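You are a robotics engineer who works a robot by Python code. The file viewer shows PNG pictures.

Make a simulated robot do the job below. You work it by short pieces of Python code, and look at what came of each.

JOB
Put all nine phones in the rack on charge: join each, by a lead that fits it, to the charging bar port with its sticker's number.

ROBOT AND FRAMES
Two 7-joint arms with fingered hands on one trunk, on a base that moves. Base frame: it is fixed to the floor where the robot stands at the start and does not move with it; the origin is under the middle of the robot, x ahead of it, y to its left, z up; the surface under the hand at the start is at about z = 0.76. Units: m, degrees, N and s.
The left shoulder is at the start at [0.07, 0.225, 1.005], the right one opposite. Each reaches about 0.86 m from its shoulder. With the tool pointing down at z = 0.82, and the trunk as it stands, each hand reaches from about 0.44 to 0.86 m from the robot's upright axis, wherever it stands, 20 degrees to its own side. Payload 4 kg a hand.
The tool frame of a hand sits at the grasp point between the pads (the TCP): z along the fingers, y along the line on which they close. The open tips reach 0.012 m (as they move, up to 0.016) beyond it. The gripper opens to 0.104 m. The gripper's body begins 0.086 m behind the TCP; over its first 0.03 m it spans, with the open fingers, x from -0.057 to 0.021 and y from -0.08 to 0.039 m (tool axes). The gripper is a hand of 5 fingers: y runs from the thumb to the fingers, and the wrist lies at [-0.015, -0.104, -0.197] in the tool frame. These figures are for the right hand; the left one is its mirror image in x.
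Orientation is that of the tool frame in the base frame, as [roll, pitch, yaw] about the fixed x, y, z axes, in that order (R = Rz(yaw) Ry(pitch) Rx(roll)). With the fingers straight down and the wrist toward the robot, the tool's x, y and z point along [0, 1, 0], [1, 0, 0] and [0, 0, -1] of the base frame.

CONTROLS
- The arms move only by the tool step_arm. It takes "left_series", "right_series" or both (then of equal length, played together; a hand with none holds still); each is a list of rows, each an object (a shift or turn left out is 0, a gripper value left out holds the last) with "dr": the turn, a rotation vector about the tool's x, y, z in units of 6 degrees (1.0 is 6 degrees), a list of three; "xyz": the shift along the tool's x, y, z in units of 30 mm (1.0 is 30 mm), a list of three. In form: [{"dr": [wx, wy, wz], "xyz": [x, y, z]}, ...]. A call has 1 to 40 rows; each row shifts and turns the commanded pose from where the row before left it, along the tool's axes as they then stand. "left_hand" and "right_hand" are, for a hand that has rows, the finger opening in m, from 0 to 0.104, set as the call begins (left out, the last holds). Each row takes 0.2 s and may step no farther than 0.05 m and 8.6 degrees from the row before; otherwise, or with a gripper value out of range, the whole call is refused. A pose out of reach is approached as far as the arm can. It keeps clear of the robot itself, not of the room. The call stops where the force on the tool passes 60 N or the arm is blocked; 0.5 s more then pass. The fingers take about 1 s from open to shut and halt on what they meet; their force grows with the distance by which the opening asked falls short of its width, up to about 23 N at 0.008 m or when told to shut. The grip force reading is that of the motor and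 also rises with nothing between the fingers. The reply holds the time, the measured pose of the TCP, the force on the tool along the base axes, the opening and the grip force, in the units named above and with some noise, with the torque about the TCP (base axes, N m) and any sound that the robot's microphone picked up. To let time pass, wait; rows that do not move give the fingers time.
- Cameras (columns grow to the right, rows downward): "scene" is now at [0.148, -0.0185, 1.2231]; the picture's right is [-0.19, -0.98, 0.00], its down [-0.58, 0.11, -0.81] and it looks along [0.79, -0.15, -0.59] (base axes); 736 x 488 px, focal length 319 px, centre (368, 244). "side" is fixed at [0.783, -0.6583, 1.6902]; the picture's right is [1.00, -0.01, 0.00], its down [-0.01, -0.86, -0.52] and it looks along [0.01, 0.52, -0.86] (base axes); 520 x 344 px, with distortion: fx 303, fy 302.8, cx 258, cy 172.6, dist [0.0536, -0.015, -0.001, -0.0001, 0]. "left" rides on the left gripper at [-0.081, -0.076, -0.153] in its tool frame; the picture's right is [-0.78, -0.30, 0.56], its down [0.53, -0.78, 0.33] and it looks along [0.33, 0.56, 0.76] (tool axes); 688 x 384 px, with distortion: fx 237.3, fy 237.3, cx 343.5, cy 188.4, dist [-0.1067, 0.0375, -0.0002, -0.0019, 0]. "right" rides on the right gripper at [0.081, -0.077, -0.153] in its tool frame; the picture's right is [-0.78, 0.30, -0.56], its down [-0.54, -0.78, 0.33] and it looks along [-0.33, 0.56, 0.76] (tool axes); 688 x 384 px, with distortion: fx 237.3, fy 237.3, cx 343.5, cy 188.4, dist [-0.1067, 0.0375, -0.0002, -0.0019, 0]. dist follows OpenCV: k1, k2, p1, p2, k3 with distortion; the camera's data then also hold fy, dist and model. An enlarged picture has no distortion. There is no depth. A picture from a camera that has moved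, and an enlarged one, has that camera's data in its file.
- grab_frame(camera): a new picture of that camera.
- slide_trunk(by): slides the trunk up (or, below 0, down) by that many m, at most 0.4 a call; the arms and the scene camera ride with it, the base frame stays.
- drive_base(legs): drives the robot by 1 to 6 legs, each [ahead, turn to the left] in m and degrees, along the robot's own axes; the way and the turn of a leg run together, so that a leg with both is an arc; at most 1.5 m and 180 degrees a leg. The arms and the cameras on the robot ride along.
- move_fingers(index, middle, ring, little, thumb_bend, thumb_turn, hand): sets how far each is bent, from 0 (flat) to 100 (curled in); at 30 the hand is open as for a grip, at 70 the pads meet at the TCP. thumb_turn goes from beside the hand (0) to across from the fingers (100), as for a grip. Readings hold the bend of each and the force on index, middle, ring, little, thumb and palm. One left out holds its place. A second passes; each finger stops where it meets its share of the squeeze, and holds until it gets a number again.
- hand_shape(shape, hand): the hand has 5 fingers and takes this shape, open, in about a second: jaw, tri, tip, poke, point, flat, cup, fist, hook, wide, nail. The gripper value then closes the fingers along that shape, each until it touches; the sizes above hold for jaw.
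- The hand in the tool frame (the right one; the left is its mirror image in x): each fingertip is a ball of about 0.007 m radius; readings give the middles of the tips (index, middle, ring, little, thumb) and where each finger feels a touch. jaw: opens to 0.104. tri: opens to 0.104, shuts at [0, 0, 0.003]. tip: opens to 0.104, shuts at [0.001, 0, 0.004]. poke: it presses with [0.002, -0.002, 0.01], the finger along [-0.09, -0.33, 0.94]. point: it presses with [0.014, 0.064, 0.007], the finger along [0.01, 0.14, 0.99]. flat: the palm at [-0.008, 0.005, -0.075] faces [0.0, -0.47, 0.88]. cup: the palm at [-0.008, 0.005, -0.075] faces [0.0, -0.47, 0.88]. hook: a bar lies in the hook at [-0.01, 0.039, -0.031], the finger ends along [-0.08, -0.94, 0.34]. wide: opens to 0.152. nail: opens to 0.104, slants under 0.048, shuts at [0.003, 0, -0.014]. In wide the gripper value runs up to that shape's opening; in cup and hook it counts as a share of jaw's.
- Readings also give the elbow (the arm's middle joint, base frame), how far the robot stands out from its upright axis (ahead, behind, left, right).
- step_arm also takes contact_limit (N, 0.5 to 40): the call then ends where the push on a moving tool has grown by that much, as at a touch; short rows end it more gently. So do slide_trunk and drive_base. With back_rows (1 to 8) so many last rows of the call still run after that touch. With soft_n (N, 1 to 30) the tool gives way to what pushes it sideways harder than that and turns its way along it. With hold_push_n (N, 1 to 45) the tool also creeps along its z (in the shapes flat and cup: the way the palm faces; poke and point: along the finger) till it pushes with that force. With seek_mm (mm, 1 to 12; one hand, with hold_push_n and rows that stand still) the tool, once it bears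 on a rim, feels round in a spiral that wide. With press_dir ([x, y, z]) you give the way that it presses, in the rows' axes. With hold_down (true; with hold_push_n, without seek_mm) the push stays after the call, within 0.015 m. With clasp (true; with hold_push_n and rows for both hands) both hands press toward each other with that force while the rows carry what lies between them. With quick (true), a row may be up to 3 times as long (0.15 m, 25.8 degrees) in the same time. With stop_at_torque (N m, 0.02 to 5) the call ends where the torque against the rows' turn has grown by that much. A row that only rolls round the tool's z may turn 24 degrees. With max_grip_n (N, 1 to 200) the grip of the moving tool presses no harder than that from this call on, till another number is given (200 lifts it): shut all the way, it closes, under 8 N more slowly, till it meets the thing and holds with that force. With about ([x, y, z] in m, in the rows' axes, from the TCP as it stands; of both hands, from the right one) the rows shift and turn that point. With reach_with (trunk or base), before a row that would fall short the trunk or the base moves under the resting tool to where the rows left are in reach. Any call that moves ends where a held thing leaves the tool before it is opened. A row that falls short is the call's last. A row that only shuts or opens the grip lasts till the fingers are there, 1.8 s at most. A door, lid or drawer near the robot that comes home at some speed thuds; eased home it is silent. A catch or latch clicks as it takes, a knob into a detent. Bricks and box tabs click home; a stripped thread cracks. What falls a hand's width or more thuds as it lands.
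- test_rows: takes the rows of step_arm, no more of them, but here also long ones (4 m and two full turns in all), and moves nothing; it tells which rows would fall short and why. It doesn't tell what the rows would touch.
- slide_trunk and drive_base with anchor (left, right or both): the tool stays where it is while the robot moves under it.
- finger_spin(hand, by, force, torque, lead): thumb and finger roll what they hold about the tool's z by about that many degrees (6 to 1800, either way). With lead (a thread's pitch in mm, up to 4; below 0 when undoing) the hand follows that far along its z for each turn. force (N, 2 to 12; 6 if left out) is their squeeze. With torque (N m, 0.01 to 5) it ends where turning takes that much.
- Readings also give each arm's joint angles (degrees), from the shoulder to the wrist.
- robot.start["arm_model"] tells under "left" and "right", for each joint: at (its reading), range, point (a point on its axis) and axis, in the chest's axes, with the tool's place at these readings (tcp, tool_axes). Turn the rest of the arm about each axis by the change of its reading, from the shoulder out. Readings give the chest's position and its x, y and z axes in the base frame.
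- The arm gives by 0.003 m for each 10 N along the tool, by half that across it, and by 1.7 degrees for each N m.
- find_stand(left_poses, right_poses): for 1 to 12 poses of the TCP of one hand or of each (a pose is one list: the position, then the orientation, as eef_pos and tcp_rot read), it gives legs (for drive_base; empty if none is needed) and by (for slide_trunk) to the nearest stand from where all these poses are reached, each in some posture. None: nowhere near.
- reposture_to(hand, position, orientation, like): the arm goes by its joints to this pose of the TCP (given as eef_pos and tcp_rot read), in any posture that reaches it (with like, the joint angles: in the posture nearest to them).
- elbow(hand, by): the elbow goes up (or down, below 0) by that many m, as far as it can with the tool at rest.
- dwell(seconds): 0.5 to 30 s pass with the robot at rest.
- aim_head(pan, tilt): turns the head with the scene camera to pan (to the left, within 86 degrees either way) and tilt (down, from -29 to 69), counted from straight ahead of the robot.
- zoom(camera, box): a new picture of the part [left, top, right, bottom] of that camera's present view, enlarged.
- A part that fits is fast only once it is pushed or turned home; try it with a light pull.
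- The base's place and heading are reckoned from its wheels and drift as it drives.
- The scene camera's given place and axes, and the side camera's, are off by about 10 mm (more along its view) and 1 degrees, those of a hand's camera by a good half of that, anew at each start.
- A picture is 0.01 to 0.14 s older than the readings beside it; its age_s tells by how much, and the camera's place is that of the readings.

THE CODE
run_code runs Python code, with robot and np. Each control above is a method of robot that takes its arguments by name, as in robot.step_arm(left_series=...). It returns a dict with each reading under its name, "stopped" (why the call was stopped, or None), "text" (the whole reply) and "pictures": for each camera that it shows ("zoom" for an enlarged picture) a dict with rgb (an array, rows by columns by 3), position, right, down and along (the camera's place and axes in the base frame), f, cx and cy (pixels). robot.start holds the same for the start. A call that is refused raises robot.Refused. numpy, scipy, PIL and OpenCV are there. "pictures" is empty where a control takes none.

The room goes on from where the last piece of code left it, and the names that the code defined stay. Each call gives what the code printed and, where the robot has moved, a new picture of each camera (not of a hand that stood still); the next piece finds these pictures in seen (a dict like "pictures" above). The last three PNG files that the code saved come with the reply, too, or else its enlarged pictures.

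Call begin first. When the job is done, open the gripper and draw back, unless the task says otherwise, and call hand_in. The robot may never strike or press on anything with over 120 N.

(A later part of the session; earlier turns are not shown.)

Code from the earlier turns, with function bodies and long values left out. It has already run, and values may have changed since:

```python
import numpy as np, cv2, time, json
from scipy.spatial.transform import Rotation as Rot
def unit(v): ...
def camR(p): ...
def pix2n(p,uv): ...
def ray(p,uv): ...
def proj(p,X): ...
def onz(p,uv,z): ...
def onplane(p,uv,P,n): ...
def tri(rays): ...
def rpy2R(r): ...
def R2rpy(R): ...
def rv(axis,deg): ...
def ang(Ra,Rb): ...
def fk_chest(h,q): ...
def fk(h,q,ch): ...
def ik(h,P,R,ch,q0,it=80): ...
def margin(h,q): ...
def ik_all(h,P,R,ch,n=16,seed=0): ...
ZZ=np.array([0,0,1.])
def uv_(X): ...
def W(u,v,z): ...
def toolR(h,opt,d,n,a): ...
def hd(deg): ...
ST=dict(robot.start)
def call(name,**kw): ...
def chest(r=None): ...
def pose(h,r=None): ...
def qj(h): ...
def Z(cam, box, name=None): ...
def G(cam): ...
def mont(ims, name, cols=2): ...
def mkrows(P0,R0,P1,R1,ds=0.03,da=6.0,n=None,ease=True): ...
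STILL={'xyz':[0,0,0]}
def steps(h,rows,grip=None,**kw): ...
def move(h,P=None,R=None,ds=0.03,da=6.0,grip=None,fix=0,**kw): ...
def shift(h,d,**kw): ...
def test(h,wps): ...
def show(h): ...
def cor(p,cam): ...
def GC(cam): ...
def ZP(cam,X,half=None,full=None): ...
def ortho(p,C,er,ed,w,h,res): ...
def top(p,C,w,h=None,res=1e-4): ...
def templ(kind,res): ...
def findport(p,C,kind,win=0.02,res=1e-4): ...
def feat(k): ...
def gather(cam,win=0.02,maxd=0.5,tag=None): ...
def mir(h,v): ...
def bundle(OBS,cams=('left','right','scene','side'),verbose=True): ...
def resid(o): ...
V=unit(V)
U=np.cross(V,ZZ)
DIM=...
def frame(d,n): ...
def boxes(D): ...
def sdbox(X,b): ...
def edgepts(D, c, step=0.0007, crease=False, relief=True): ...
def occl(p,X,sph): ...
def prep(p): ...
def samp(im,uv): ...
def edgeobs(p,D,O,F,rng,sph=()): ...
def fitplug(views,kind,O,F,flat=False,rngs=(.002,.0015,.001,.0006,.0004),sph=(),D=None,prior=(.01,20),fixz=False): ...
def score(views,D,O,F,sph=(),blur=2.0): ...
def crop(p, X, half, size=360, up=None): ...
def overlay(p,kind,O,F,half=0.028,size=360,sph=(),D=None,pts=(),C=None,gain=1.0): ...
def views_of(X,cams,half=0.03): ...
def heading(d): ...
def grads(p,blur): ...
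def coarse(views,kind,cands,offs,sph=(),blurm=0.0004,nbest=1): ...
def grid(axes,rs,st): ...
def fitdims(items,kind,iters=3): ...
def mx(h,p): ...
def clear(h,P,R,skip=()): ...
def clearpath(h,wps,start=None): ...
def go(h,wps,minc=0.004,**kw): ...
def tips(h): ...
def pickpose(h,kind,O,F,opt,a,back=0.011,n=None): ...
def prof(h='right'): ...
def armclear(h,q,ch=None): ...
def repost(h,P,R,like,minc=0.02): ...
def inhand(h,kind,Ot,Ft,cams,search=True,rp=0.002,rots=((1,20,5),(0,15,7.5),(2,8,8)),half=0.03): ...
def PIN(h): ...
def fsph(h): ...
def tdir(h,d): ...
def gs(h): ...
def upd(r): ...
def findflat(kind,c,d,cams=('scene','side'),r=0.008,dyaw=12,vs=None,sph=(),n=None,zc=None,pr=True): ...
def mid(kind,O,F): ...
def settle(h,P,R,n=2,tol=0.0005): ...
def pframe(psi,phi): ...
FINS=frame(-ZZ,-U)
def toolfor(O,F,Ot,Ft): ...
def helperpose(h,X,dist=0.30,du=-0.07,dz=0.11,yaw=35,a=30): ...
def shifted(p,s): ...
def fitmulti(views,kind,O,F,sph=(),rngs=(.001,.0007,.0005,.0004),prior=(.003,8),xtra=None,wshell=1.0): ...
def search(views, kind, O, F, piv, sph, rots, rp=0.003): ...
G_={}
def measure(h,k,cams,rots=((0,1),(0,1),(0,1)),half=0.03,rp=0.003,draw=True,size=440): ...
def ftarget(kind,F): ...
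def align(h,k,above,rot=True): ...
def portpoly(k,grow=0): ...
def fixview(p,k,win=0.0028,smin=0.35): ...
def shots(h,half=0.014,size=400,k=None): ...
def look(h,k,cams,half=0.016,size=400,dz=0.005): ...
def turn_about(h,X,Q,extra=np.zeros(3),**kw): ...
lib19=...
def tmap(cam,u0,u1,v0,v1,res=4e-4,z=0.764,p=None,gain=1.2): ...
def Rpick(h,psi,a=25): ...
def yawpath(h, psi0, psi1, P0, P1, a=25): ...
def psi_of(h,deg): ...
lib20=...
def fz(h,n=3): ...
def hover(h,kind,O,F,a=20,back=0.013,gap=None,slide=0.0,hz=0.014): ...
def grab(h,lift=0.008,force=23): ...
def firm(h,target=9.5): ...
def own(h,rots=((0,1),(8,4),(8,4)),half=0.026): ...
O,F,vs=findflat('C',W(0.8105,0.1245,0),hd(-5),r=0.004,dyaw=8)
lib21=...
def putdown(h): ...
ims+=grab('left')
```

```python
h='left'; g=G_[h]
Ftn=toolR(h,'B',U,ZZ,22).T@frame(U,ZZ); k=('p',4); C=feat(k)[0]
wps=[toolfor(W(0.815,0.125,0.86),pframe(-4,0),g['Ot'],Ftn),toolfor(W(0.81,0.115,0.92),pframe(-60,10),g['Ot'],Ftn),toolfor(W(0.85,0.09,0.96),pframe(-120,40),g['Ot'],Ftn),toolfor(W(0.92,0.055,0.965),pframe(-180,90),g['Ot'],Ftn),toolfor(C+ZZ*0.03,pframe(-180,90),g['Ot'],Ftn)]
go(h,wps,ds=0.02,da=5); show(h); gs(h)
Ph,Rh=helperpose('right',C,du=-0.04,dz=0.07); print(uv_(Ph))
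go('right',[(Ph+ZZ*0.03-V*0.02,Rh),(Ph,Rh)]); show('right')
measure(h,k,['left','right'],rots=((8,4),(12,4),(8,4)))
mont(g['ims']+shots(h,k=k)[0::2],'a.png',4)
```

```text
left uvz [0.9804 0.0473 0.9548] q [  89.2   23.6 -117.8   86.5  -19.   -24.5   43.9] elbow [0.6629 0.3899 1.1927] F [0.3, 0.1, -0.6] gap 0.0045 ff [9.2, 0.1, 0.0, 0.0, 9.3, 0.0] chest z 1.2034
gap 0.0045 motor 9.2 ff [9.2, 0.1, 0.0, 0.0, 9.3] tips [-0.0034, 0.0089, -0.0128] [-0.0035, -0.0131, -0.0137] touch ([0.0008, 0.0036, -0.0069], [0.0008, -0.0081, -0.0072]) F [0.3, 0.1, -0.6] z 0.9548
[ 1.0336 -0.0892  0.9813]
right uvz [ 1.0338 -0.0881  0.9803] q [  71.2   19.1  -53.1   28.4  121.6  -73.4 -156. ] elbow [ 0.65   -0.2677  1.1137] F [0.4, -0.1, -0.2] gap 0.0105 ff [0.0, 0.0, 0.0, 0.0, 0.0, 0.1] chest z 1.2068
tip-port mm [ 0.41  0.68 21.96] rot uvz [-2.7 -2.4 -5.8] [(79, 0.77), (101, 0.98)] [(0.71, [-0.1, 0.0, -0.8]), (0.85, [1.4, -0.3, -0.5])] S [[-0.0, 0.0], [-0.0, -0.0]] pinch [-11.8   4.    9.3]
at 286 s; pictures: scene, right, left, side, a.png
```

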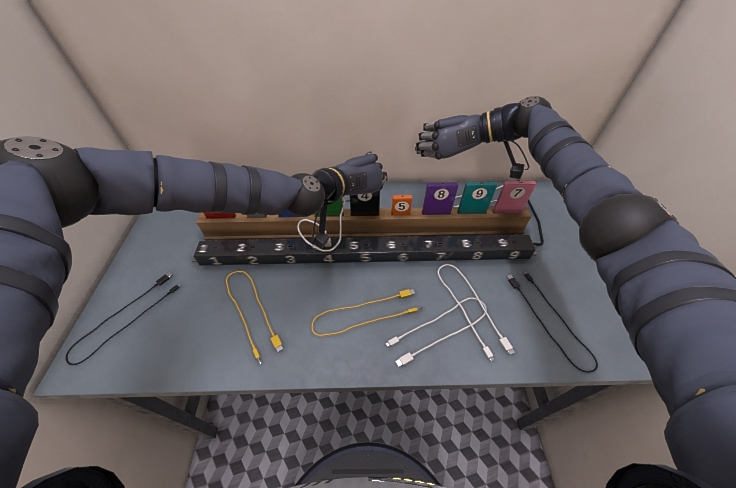

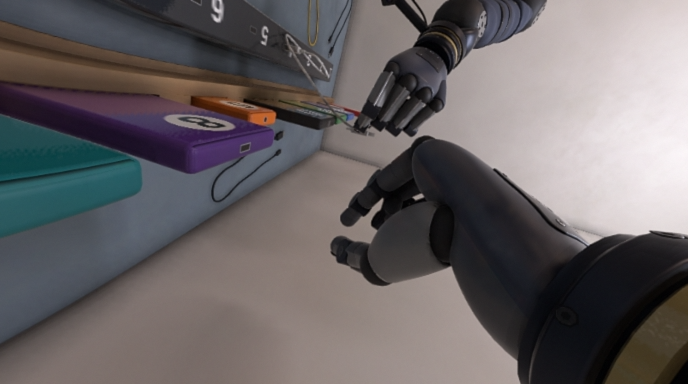

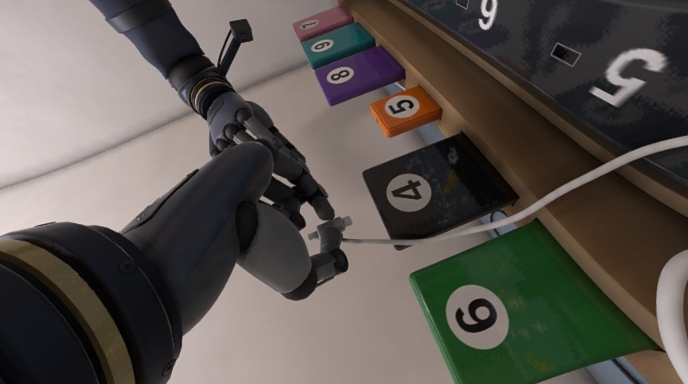

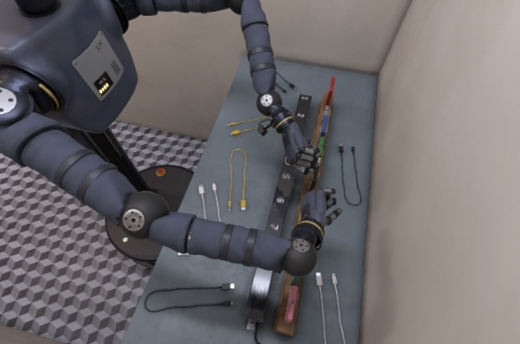

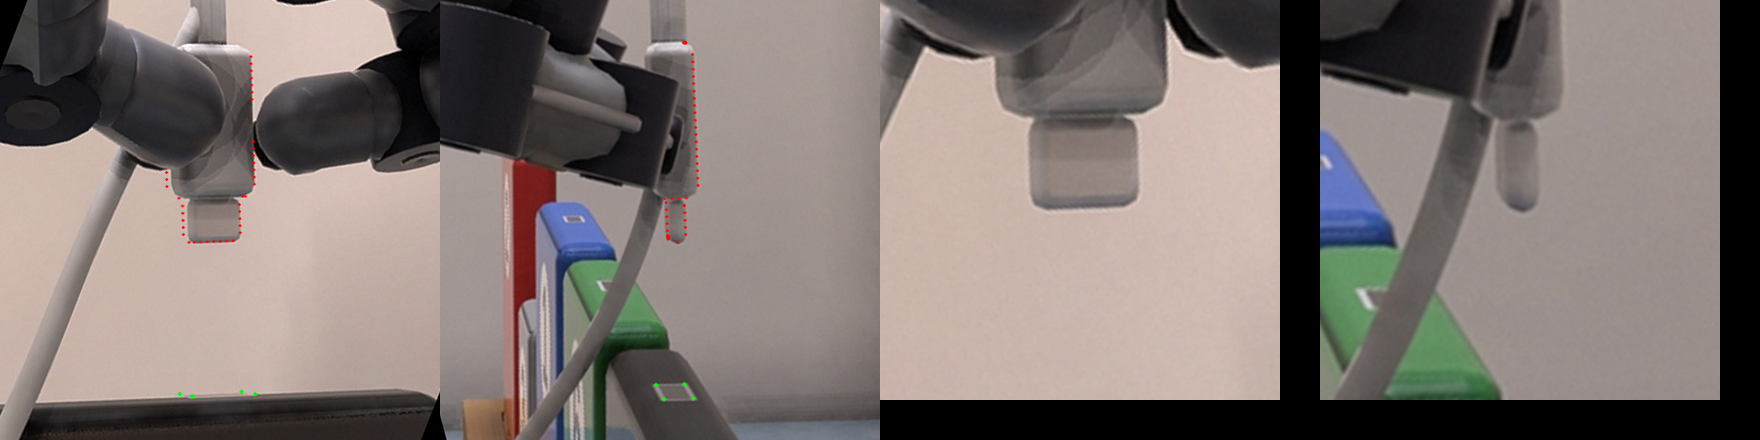

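```python
lib22=r'''
DIM['C'].update(W=.0116,T=.0059,r=.0014,ls=.0065,ws=.0082,ts=.0025,rs=.00115)
DIM['M'].update(T=.006)
def boxes(D):
    e=0.002 if D['rs']<0.0005 or D['ls']>0.01 else 0.0
    return [(np.array([-D['L']/2,0,0]),np.array([D['L'],D['W'],D['T']])/2,D['r']),(np.array([D['ls']/2-e/2,0,0]),np.array([D['ls']+e,D['ws'],D['ts']])/2,D['rs'])]
REF={}
def refC(k): return feat(k)[0]+(-U*0.026-ZZ*0.02 if k[0]=='b' else -U*0.006-ZZ*0.022)
def refpatch(cam,k,e,w):
    C=refC(k); p=ZP(cam,C,0.026)
    if p is None: return None
    im=ortho(shifted(p,e),C,-V,-ZZ,w,w,1.2e-4).astype(np.float32).min(2); return np.tanh((im-cv2.GaussianBlur(im,(0,0),12))/25)
def fixany(p,k,useport=True):
    C=feat(k)[0]; d=unit(p['position']-C); cam=p['cam']; q=None
    if useport and d[2]>0.035:
        q=fixview(p,k)
        if q['fx'][0]!='fail' and q['fx'][0]>0.55:
            if cam in('left','right') and abs(d@U)>0.7 and (k,cam) not in REF: REF[(k,cam)]=refpatch(cam,k,q['position']-p['position'],0.032)
            return q
    if REF.get((k,cam)) is not None and abs(d@U)>0.7:
        im=refpatch(cam,k,np.zeros(3),0.032+0.0096); m=cv2.matchTemplate(im,REF[(k,cam)],cv2.TM_CCOEFF_NORMED); y,x=np.unravel_index(np.argmax(m),m.shape)
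        e=((x-(m.shape[1]-1)/2)*V+(y-(m.shape[0]-1)/2)*ZZ)*1.2e-4; e-=d*(e@d)
        if m[y,x]>0.4: q=shifted(p,e); q['sig']=0.00012; q['fx']=('ref',round(float(m[y,x]),2),np.round(uv_(e)*1000,1).tolist()); return q
    if q is not None and q['fx'][0]!='fail': q['sig']=0.0004; return q
    if (k,cam) in LASTE and np.linalg.norm(LASTE[(k,cam)][0]-p['position'])<0.001:
        q=shifted(p,LASTE[(k,cam)][1]); q['sig']=0.0002; q['fx']='last'; return q
    q=dict(p); q['sig']=0.0012; q['fx']='none'; return q
LASTE={}
'''
src=open('lib16.py').read(); i=src.index('def measure'); j=src.index('def ftarget')
m=src[i:j].replace("draw=True,size=440)","draw=True,size=400,useport=True)").replace("vs=[fixview(p,k) if k else p for p in views_of(ctr,cams,half)]",
"v0=views_of(ctr,cams,half); vs=[fixany(p,k,useport) if k else p for p in v0]\n    for p,q in zip(v0,vs):\n        if q.get('sig',1)<0.00015: LASTE[(k,p['cam'])]=(p['position'],q['position']-p['position'])")
lib22+=m
open('lib22.py','w').write(lib22); exec(lib22)
measure(h,k,['left','right'],rots=((8,4),(0,4),(0,4)))
ims=shots(h,k=k)[1::2]
P,R=align(h,k,0.004); print('turn',ang(pose(h)[1],R)); r=move(h,P,R,ds=0.008); steps(h,[STILL]*2); gs(h)
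measure(h,k,['left','right'],rots=((4,4),(4,4),(8,4)))
ims+=shots(h,k=k)[1::2]
mont(ims,'a.png',4)
```

```text
tip-port mm [ 0.24  0.3  21.91] rot uvz [-3.  -2.  -1.7] [(68, 0.99), (93, 0.99)] [(0.72, [-0.1, 0.0, -0.8]), (0.86, [1.4, -0.3, -0.5])] S [[-0.1, 0.0], [-0.1, -0.0]] pinch [-11.7   3.    9.5]
turn 3.940075903798461
gap 0.0045 motor 9.3 ff [9.1, 0.0, 0.0, 0.0, 9.2] tips [-0.0034, 0.0089, -0.0128] [-0.0035, -0.0131, -0.0137] touch ([0.0006, 0.0039, -0.007], [0.0006, -0.0079, -0.0072]) F [-1.2, 0.2, -0.6] z 0.9371
tip-port mm [0.98 1.49 3.91] rot uvz [0.2 0.2 2. ] [(78, 1.0), (77, 0.97)] [(0.67, [0.5, 1.1, -0.9]), (0.81, [1.4, -0.3, -0.5])] S [[0.0, -0.0], [0.0, 0.0]] pinch [-11.8   2.8   9.3]
at 287 s; pictures: scene, left, side, a.png
```

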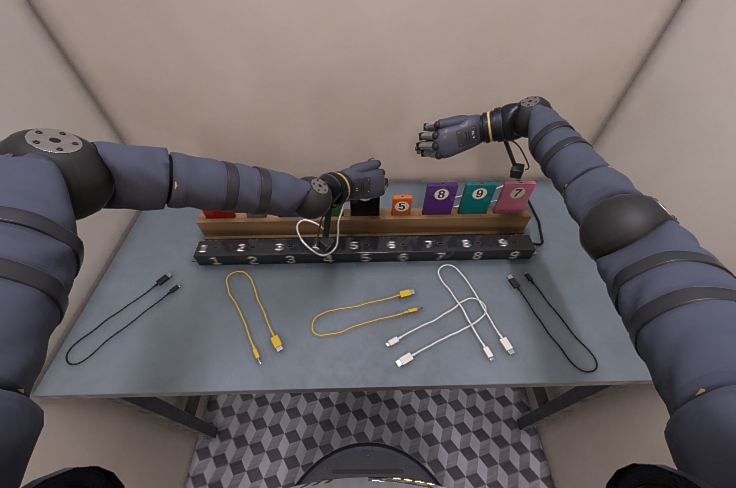

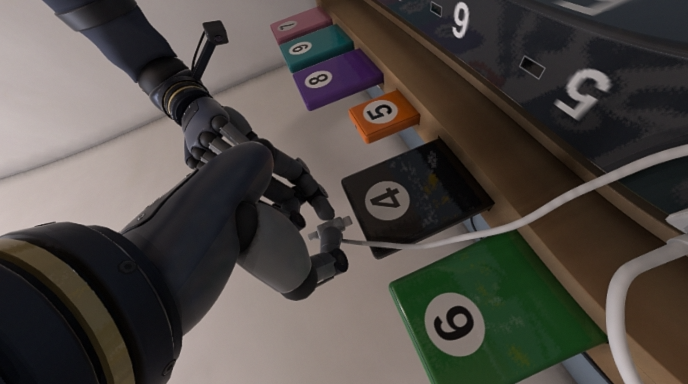

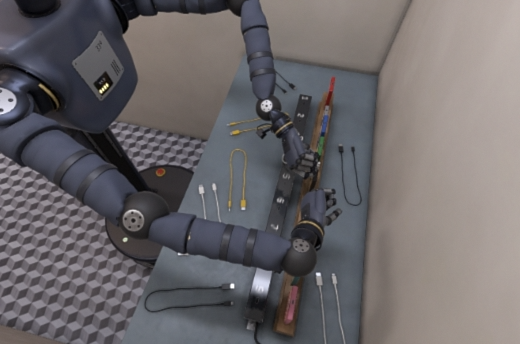

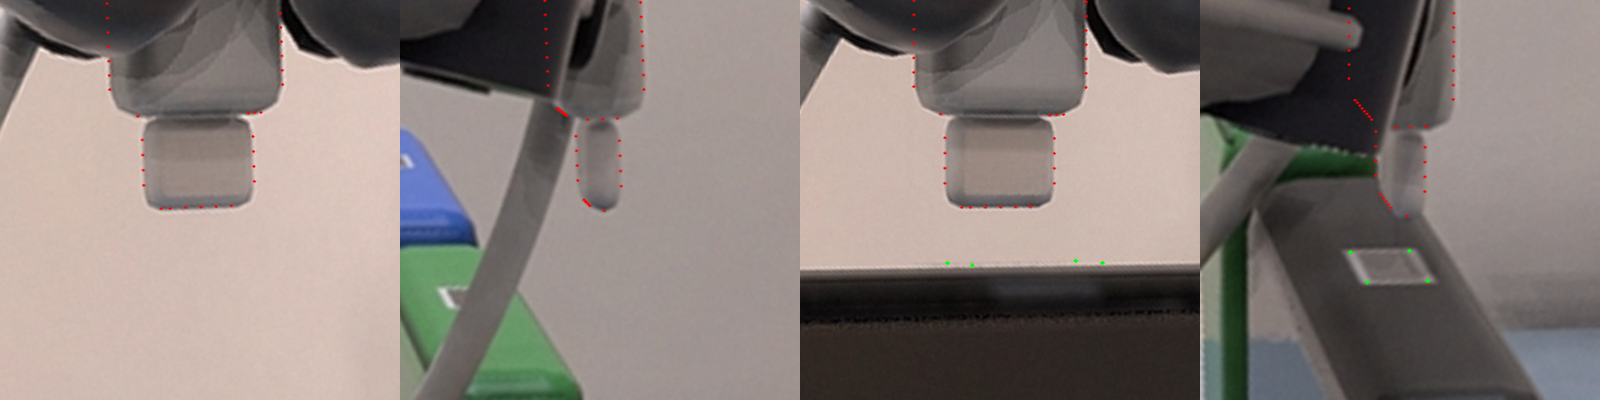

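```python
lib22=lib22.replace("d[2]>0.035","d[2]>0.085").replace("REF={}\n","").replace("LASTE={}\n","")
open('lib22.py','w').write("REF={};LASTE={}\n"+lib22); exec(lib22)
print(REF.keys())
measure(h,k,['left','right'],rots=((0,4),(0,4),(0,4)))
ims=shots(h,k=k)[1::2]
# independent check of the sticker's centre against the port, by the scene camera on a free phone
p=ZP('left',refC(k),0.03); e=g['vs'][0]['position']-p['position']
im=ortho(shifted(p,e),refC(k),-V,-ZZ,0.05,0.05,1.25e-4).copy(); cv2.line(im,(200,0),(200,400),(0,255,0),1); ims.append(im)
mask=(im.min(2)>0.6*np.percentile(im.min(2),85)).astype(np.uint8); mask[:60]=0; cs,_=cv2.findContours(cv2.morphologyEx(mask,cv2.MORPH_CLOSE,np.ones((5,5))),cv2.RETR_EXTERNAL,cv2.CHAIN_APPROX_NONE); c=max(cs,key=len); print(cv2.fitEllipse(c))
mont(ims,'a.png',4)
```

```text
dict_keys([(('p', 4), 'left')])
tip-port mm [ 0.84 -0.38  3.81] rot uvz [-0.   0.1  0.9] [(56, 1.0), (76, 0.97)] [('ref', 0.96, [-0.3, -0.5, -1.2]), (0.8, [1.4, -0.3, -0.5])] S [[-0.1, 0.1], [-0.1, -0.0]] pinch [-11.7   2.7   9.8]
((201.99685668945312, 245.46142578125), (272.39312744140625, 272.8377380371094), 11.238398551940918)
at 287 s; pictures: a.png
```

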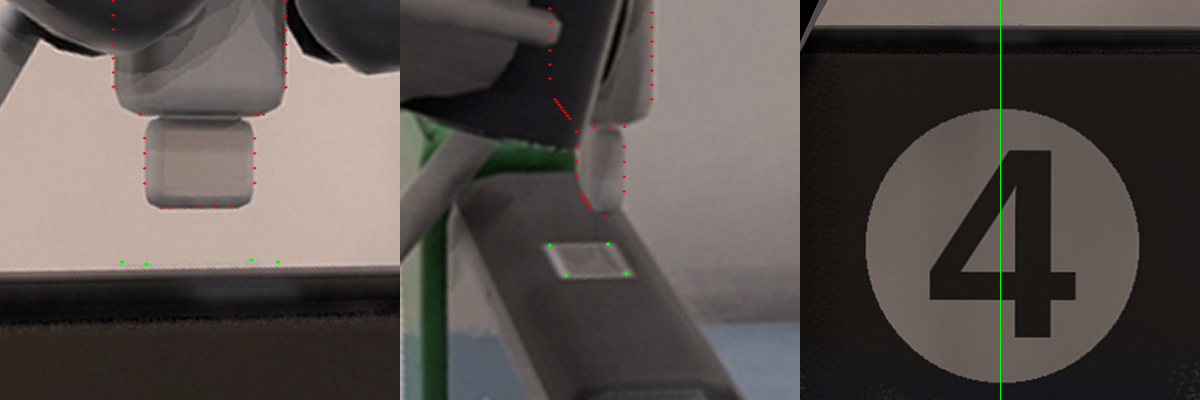

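```python
lib23=r'''
def servo(h,k,cams,above=0.003,tol=0.00035,n=4,rtol=2.0):
    g=G_[h]
    for i in range(n):
        w=Rot.from_matrix(g['F']@ftarget(g['kind'],g['F']).T).magnitude()
        P,R=align(h,k,above,rot=np.degrees(w)>rtol)
        if ang(pose(h)[1],R)>15 or np.linalg.norm(P-pose(h)[0])>0.04: raise RuntimeError('large correction')
        if clear(h,P,R)[0]<0.002: raise RuntimeError('clear %s'%(clear(h,P,R),))
        P0,R0=pose(h); r=steps(h,mkrows(P0,R0,P,R,0.008,4)+[STILL]*2)
        if r['stopped']: raise RuntimeError('stopped')
        e,w=measure(h,k,cams,rots=((0,4),(4,4),(8,4)) if i==0 else ((0,4),(0,4),(4,4)),draw=False)
        if np.hypot(e[0],e[1])<tol and np.degrees(np.linalg.norm(w))<rtol*1.6: break
    g['z0']=pose(h)[0][2]-e[2]
    return e,w
def depth(h): return (G_[h]['z0']-pose(h)[0][2])*1000
def push(h,f,n=6,side=np.zeros(3),**kw):
    P0,R0=pose(h); rows=(mkrows(P0,R0,P0+side,R0,n=1) if np.linalg.norm(side)>0 else [])+[STILL]*n
    r=steps(h,rows,hold_push_n=f,press_dir=tdir(h,-ZZ),**kw)
    print('push',f,'hand depth',round(depth(h),1),'F',np.round(uv_(r[h+'_mean force']),1),'gap',r[h+'_finger_gap'],'grip',r[h+'_grip_force'],'heard',r.get('heard')); return r
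def touchdown(h,d=0.008,lim=2.0):
    P,R=pose(h); r=call('step_arm',contact_limit=lim,**{h+'_series':mkrows(P,R,P-ZZ*d,R,0.0007,ease=False)}); print('touchdown',bool(r['stopped']),'hand depth',round(depth(h),1),'heard',r.get('heard')); return r
def look(h,k,cams,half=0.02,size=400,dz=0.011):
    C=feat(k)[0]+ZZ*dz; return [np.clip(crop(p,C,half,size)['rgb']*1.4,0,255).astype(np.uint8) for p in views_of(C,cams,half*1.5)]
'''
open('lib23.py','w').write(lib23); exec(lib23)
servo(h,k,['left','right'],0.0025)
touchdown(h,0.006); ims=look(h,k,['left','right'])
push(h,4); ims+=look(h,k,['left','right'])
mont(ims,'a.png',4)
```

```text
tip-port mm [-0.35  0.36  2.55] rot uvz [ 0.2 -0.1  0.6] [(59, 1.0), (75, 0.99)] [('ref', 0.96, [-0.6, -1.1, -1.4]), (0.82, [1.3, -0.3, -0.5])] S [[-0.1, 0.1], [-0.1, -0.0]] pinch [-12.    2.3   9.2]
tip-port mm [-0.17 -0.75  2.45] rot uvz [ 0.3 -0.1  0.6] [(66, 1.0), (83, 0.95)] [('ref', 0.97, [-0.4, -0.9, -0.2]), (0.79, [1.4, -0.3, -0.6])] S [[-0.1, 0.0], [-0.1, -0.0]] pinch [-13.7   2.2   9.9]
tip-port mm [0.15 0.37 3.02] rot uvz [0.2 0.1 1. ] [(78, 1.0), (76, 0.93)] [('ref', 0.97, [-0.5, -1.1, -0.6]), (0.81, [1.4, -0.3, -0.5])] S [[-0.1, 0.1], [-0.1, -0.0]] pinch [-11.9   3.7   9.5]
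tip-port mm [0.2  0.14 2.77] rot uvz [0.3 0.1 1.2] [(78, 1.0), (77, 0.94)] [('ref', 0.96, [-0.6, -1.2, -0.6]), (0.81, [1.4, -0.3, -0.6])] S [[-0.1, 0.1], [-0.1, -0.0]] pinch [-11.9   3.7   9.6]
touchdown True hand depth 1.4 heard None
push 4 hand depth 3.3 F [-0.3 -0.7  1.9] gap 0.0033 grip 16.5 heard None
at 294 s; pictures: scene, left, side, a.png
```

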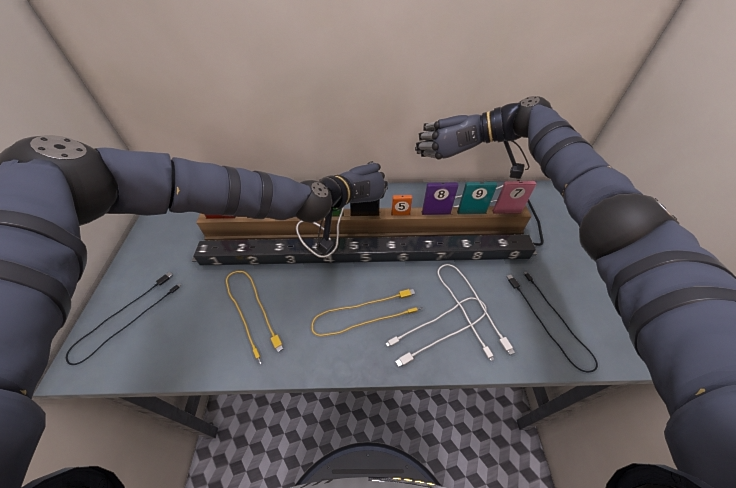

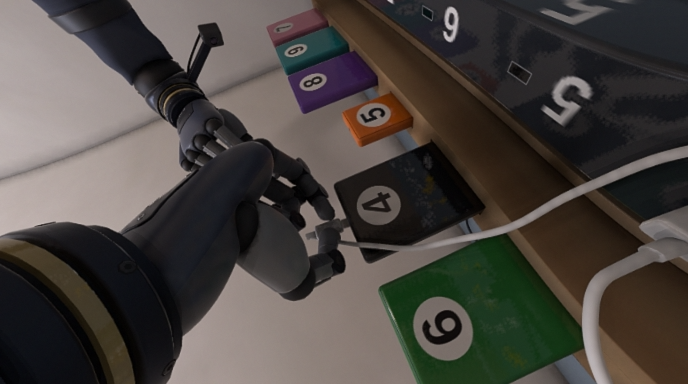

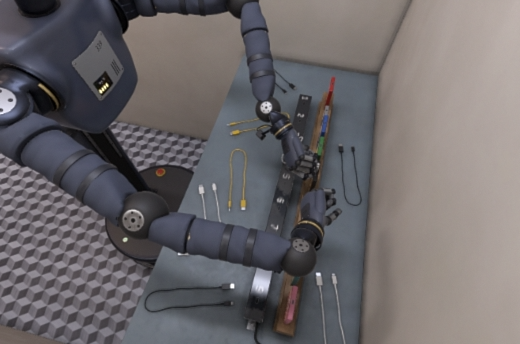

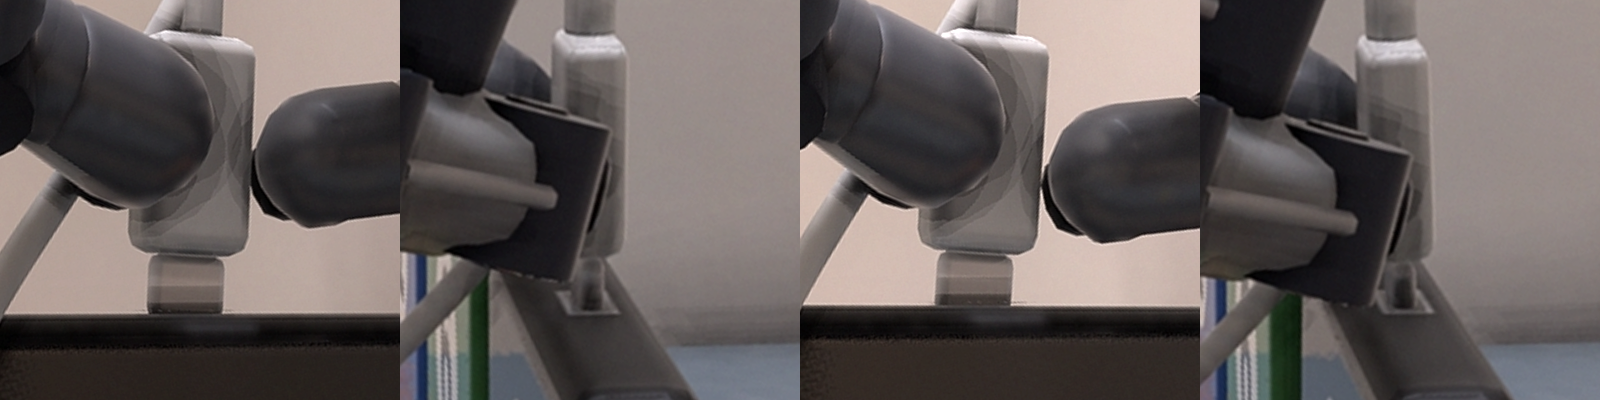

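```python
gs(h)
ims=[]
push(h,6,n=4); gs(h); ims+=look(h,k,['left','right'])
mont(ims,'a.png',4)
```

```text
gap 0.0033 motor 16.5 ff [16.2, 0.1, 0.0, 0.0, 16.0] tips [-0.0033, 0.0081, -0.012] [-0.0015, -0.0128, -0.0136] touch ([0.0009, 0.0041, -0.0065], [0.003, -0.008, -0.0071]) F [-0.2, -0.1, 3.5] z 0.9296
push 6 hand depth 3.0 F [-0.4 -1.2  5. ] gap 0.0032 grip 20.6 heard None
gap 0.0032 motor 20.6 ff [20.0, 0.1, 0.1, 0.0, 19.8] tips [-0.0033, 0.0081, -0.012] [0.0003, -0.0133, -0.0139] touch ([0.0014, 0.0045, -0.0058], [0.0051, -0.0085, -0.0066]) F [-1.4, 0.2, 5.5] z 0.9299
at 295 s; pictures: scene, side, a.png
```

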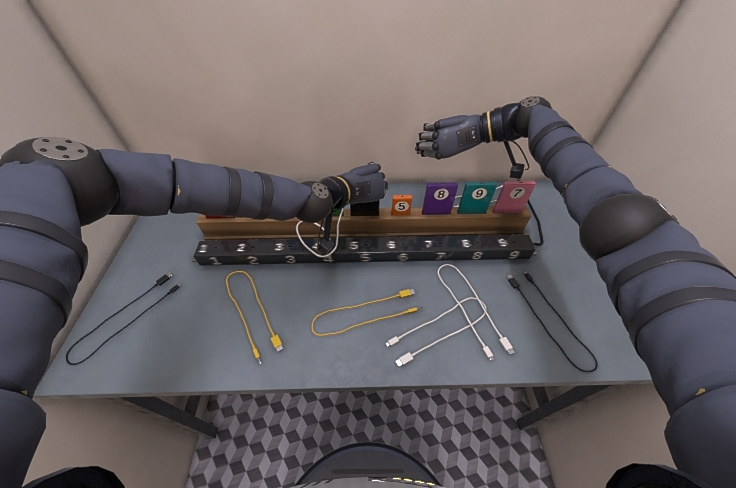

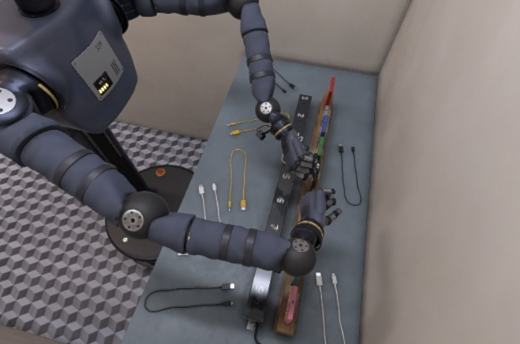

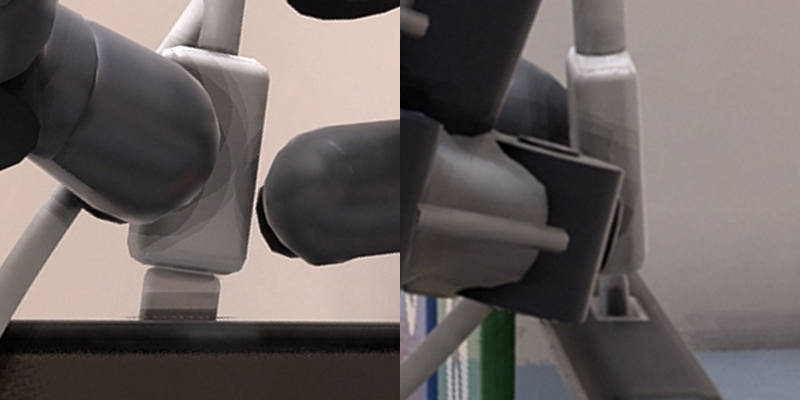

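```python
ims=[]
push(h,5,n=4,side=V*0.0015,max_grip_n=12,grip=0.0); gs(h); ims+=look(h,k,['left','right'])
push(h,8,n=5); gs(h); ims+=look(h,k,['left','right'])
mont(ims,'a.png',4)
```

```text
STOPPED: stopped in row 5 (left hand): the held thing left the tool; the commanded pose is now the measured one
push 5 hand depth 7.7 F [-0.1 -2.2  3.5] gap 0.0 grip 11.6 heard None
gap 0.0 motor 11.6 ff [0.1, 0.0, 0.0, 0.0, 0.0] tips [-0.003, 0.0026, -0.015] [-0.0011, -0.0061, -0.0172] touch None F [0.1, -0.1, 0.2] z 0.9252
push 8 hand depth 9.8 F [-0.3  0.5  4.6] gap 0.0 grip 11.8 heard None
gap 0.0 motor 11.8 ff [0.0, 0.1, 0.1, 0.0, 0.1] tips [-0.0044, 0.0036, -0.0138] [-0.0016, -0.0057, -0.0159] touch None F [-0.5, 1.2, 6.8] z 0.9231
at 298 s; pictures: scene, left, side, a.png
```

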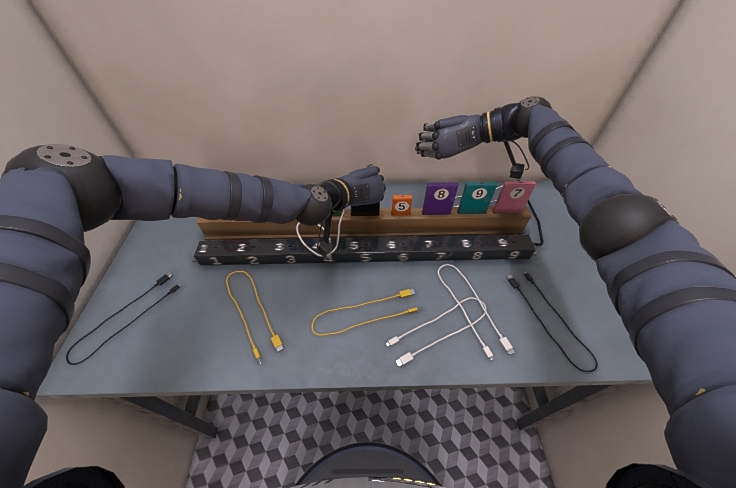

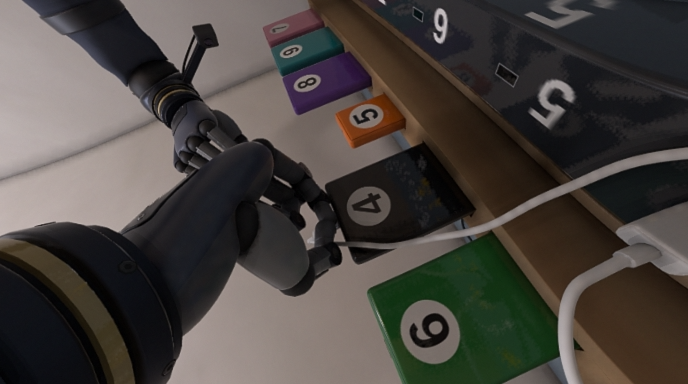

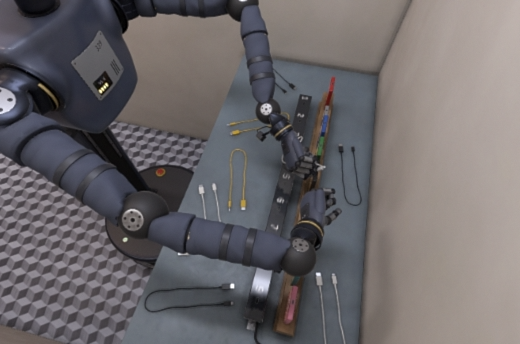

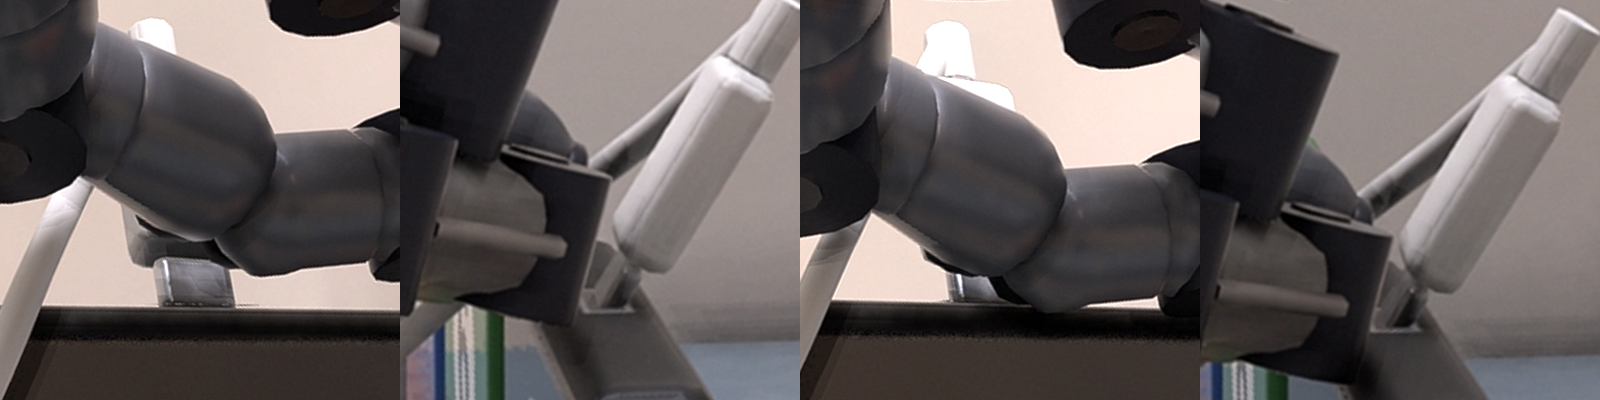

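```python
lib24=r'''
def push(h,f,n=6,side=np.zeros(3),**kw):
    P0,R0=pose(h); rows=(mkrows(P0,R0,P0+side,R0,n=1) if np.linalg.norm(side)>0 else [])+[STILL]*n
    r=steps(h,rows,hold_push_n=f,press_dir=tdir(h,-ZZ),**kw)
    print('push',f,'hand depth',round(depth(h),1),'F',np.round(uv_(r.get(h+'_mean force',[0,0,0])),1),'gap',r[h+'_finger_gap'],'grip',r[h+'_grip_force'],'heard',r.get('heard'))
    if r['stopped']: raise RuntimeError('push stopped')
    return r
'''
open('lib24.py','w').write(lib24); exec(lib24)
ims=[]
for d in [ZZ*0.004,ZZ*0.002-U*0.004,ZZ*0.002-U*0.006,ZZ*0.002-U*0.01]:
    shift(h,d,ds=0.002); ims+=look(h,k,['right'],half=0.035)
gs(h)
mont(ims,'a.png',4)
```

```text
gap 0.0 motor 11.8 ff [0.0, 0.0, 0.0, 0.0, 0.0] tips [-0.0044, 0.0036, -0.0138] [-0.0016, -0.0057, -0.0159] touch None F [-0.2, 0.5, -0.7] z 0.9268
at 303 s; pictures: scene, left, side, a.png
```

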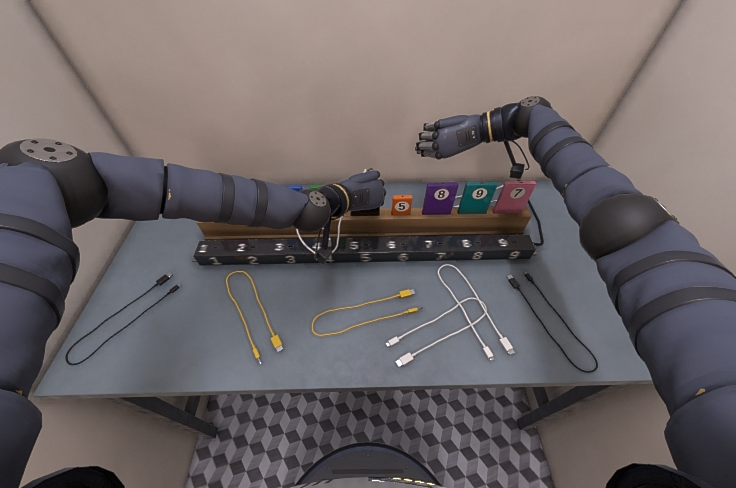

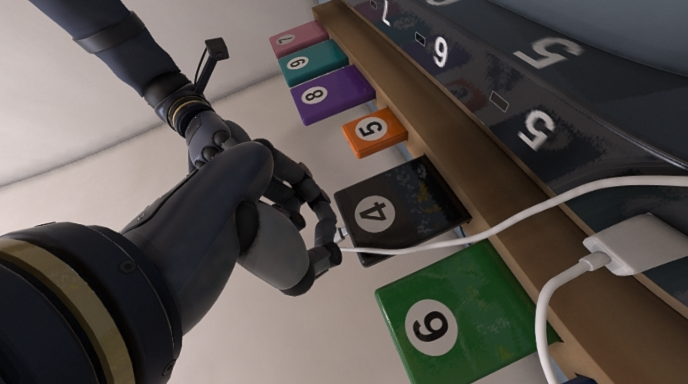

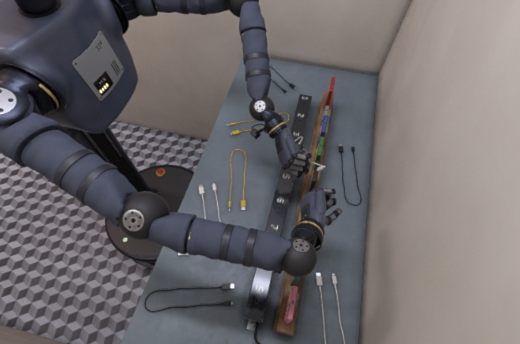

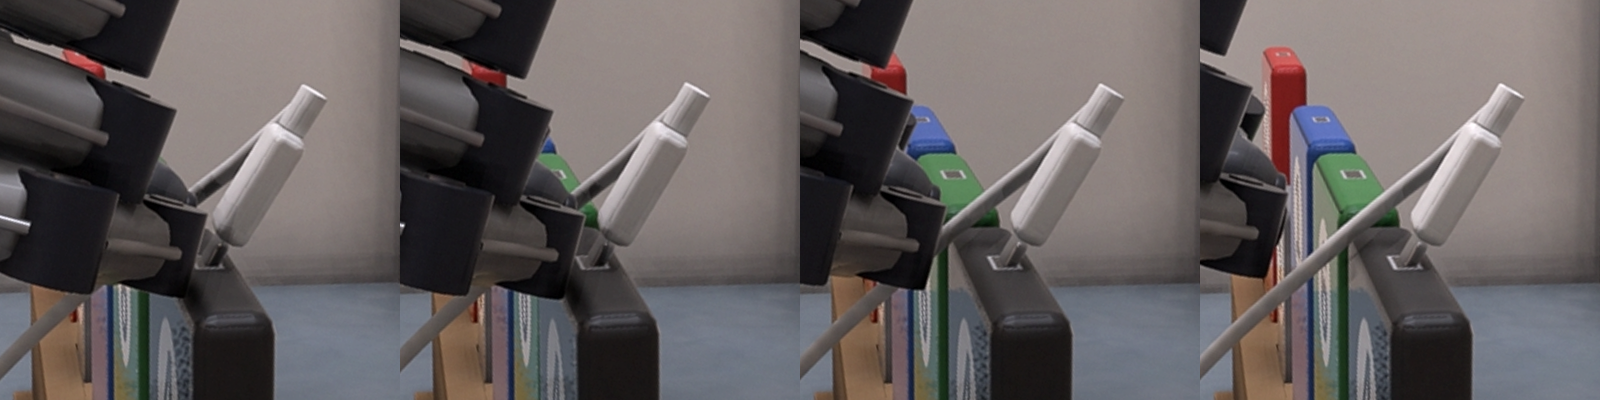

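```python
shift(h,-U*0.02+ZZ*0.02,ds=0.005); shift(h,-U*0.02+ZZ*0.06,ds=0.015)
C=feat(k)[0]
Ph,Rh=helperpose('left',C,du=-0.05,dz=0.08,dist=0.30,yaw=30); print(uv_(Ph))
P,R=pose('left'); go('left',[(P+V*0.1+ZZ*0.02,R),(Ph,Rh)]); show('left')
def freefit(kind,O,F,cams,k=None,rots=((10,5),(10,5),(10,5)),half=0.03,sph=(),rp=0.004,useport=True):
    ctr=O-F[:,0]*0.006; vs=[fixany(p,k,useport) if k else p for p in views_of(ctr,cams,half)]
    O,F=search(vs,kind,O,F,O+F[:,0]*DIM[kind]['ls'],sph,rots,rp); O,F,vs,q,S=fitmulti(vs,kind,O,F,sph)
    print('tip',np.round(uv_(O+F[:,0]*DIM[kind]['ls']-(feat(k)[0] if k else 0))*1000,1),'d',uv_(F[:,0]),'n',uv_(F[:,2]),q,[p.get('fx') for p in vs],np.round(S*1000,1).tolist())
    return O,F,[overlay(p,kind,O,F,0.026,400,gain=1.3) for p in vs]
F=rv(V,30)@FINS; O=C-ZZ*0.001-F[:,0]*0.0065; print(uv_(F[:,0]))
O,F,ims=freefit('C',O,F,['left','right','scene','side'],k,useport=False)
mont(ims,'a.png',4)
```

```text
[1.0374 0.1953 0.9913]
left uvz [1.0369 0.1949 0.9909] q [  83.9   29.8 -101.3   43.3  -12.3   54.6   18.7] elbow [0.6498 0.4211 1.1754] F [0.6, 0.4, 0.0] gap 0.0 ff [0.1, 0.1, 0.1, 0.1, 0.0, 0.0] chest z 1.2073
[-0.5    0.    -0.866]
tip [ 0.3  0.  -1. ] d [-0.5107  0.051  -0.8582] n [-0.8592  0.0041  0.5116] [(132, 0.75), (134, 0.86), (140, 0.74), (134, 0.78)] ['none', 'none', 'none', 'none'] [[-0.1, 0.5], [0.0, -0.3], [-0.1, 0.4], [0.1, -0.2]]
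at 309 s; pictures: scene, left, side, a.png
```

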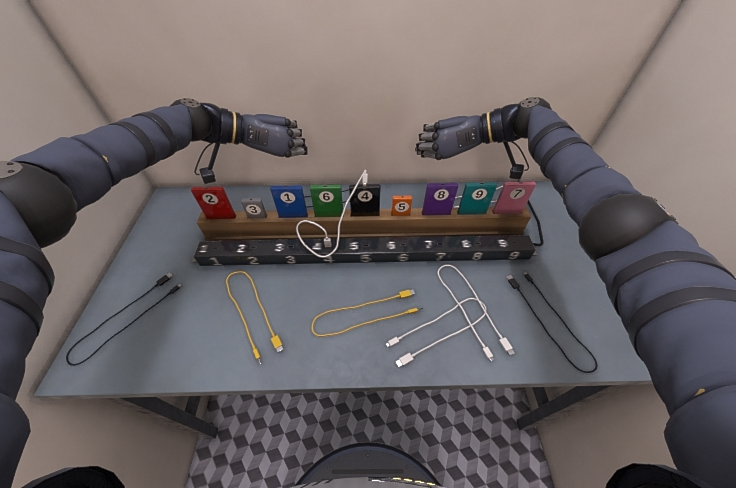

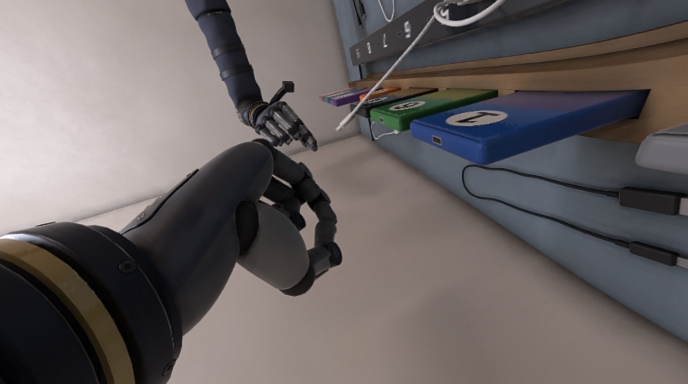

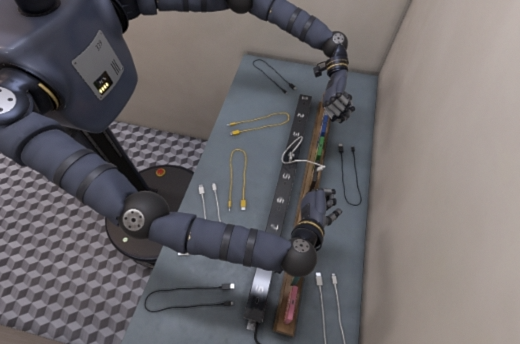

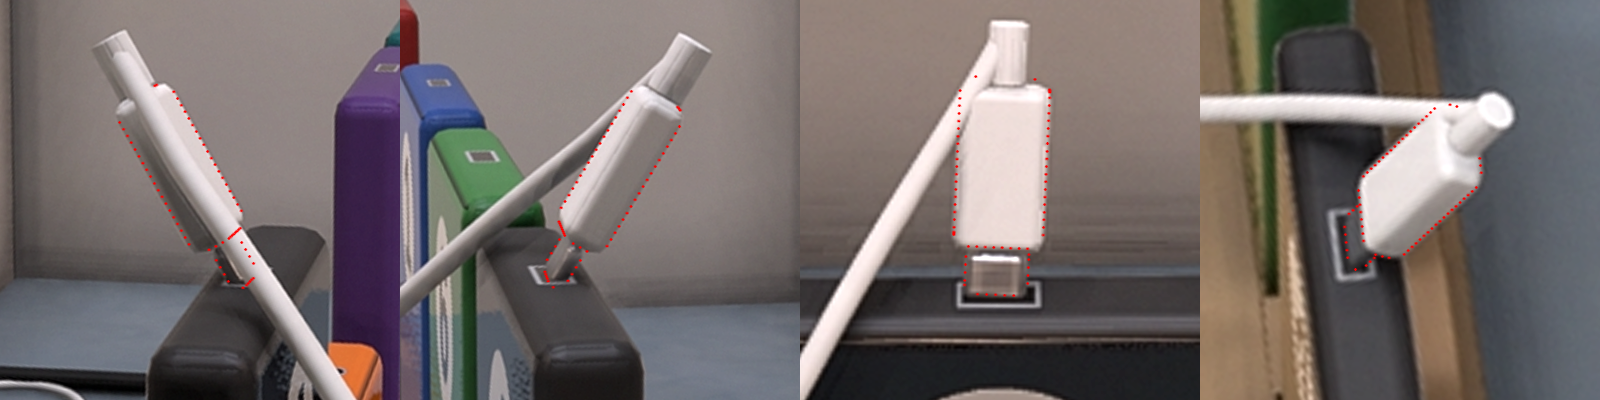

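```python
h='right'
side=F[:,1]*(-1 if F[:,1]@V>0 else 1)
Rg=toolR(h,'A',F[:,0],side,40); gp=O-F[:,0]*0.013; Pg=gp-Rg@PIN(h); print(uv_(Pg),clear(h,Pg,Rg),uv_(Rg[:,1]))
Ru=toolR(h,'A',-ZZ,-V,40); Pu=C+ZZ*0.013-Ru@PIN(h); print(clear(h,Pu,Ru))
for PP,RR in((Pg,Rg),(Pu,Ru)): print([np.round(q) for q in ik_all(h,PP,RR,chest(),n=6)[:2]])
steps(h,[STILL]*3,grip=0.022,max_grip_n=6)
go(h,[(W(0.88,-0.12,1.03),Rpick(h,180,50)),(W(0.88,-0.10,1.03),Rpick(h,135,20)),(W(0.90,-0.06,1.03),Rpick(h,90,10)),(Pg-Rg[:,2]*0.07,Rg),(Pg-Rg[:,2]*0.025,Rg)]); show(h)
vs=views_of(gp,['left','right','scene','side'],0.04)
mont([overlay(p,'C',O,F,0.04,400,pts=tips(h)[[0,4]],gain=1.3) for p in vs],'a.png',4)
```

```text
[0.9873 0.0444 0.935 ] (0.0065, 'dip_l', 'phones') [ 0.8592 -0.0041 -0.5116]
(0.0052, 'dip_l', 'phones')
[array([ 61.,  -2., -12.,  37.,  47., -74.,  36.]), array([  61.,  -11.,   17.,   37., -160.,   80., -152.])]
[array([ 41.,   3., -17.,  69.,  46., -57.,  28.]), array([  40.,  -13.,    7.,   69., -151.,   67., -168.])]
NOT MOVED (0.0193, 'pip_l', 'phones') right hand would fall short: row 4, 5, 6, 7, 8, 9 (row 4: the arm is stretched; short by 0.01 m and 8.0 degrees; another posture of the arm reaches the last pose; with reach_with the robot looks for a place from which the rows are in reach)
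right fingertips at the last pose, as now bent (base frame): [[0.986, -0.22, 0.938], [0.969, -0.263, 0.969], [0.958, -0.277, 0.964], [0.952, -0.287, 0.96], [0.956, -0.213, 0.957]]
Traceback (most recent call last):
  File "code57", line 8, in <module>
    go(h,[(W(0.88,-0.12,1.03),Rpick(h,180,50)),(W(0.88,-0.10,1.03),Rpick(h,135,20)),(W(0.90,-0.06,1.03),Rpick(h,90,10)),(Pg-Rg[:,2]*0.07,Rg),(Pg-Rg[:,2]*0.025,Rg)]); show(h)
    ~~^^^^^^^^^^^^^^^^^^^^^^^^^^^^^^^^^^^^^^^^^^^^^^^^^^^^^^^^^^^^^^^^^^^^^^^^^^^^^^^^^^^^^^^^^^^^^^^^^^^^^^^^^^^^^^^^^^^^^^^^^^^^^^^^^^^^^^^^^^^^^^^^^^^^^^^^^^^^^^
RuntimeError: path
at 310 s; pictures: scene, right, side
```

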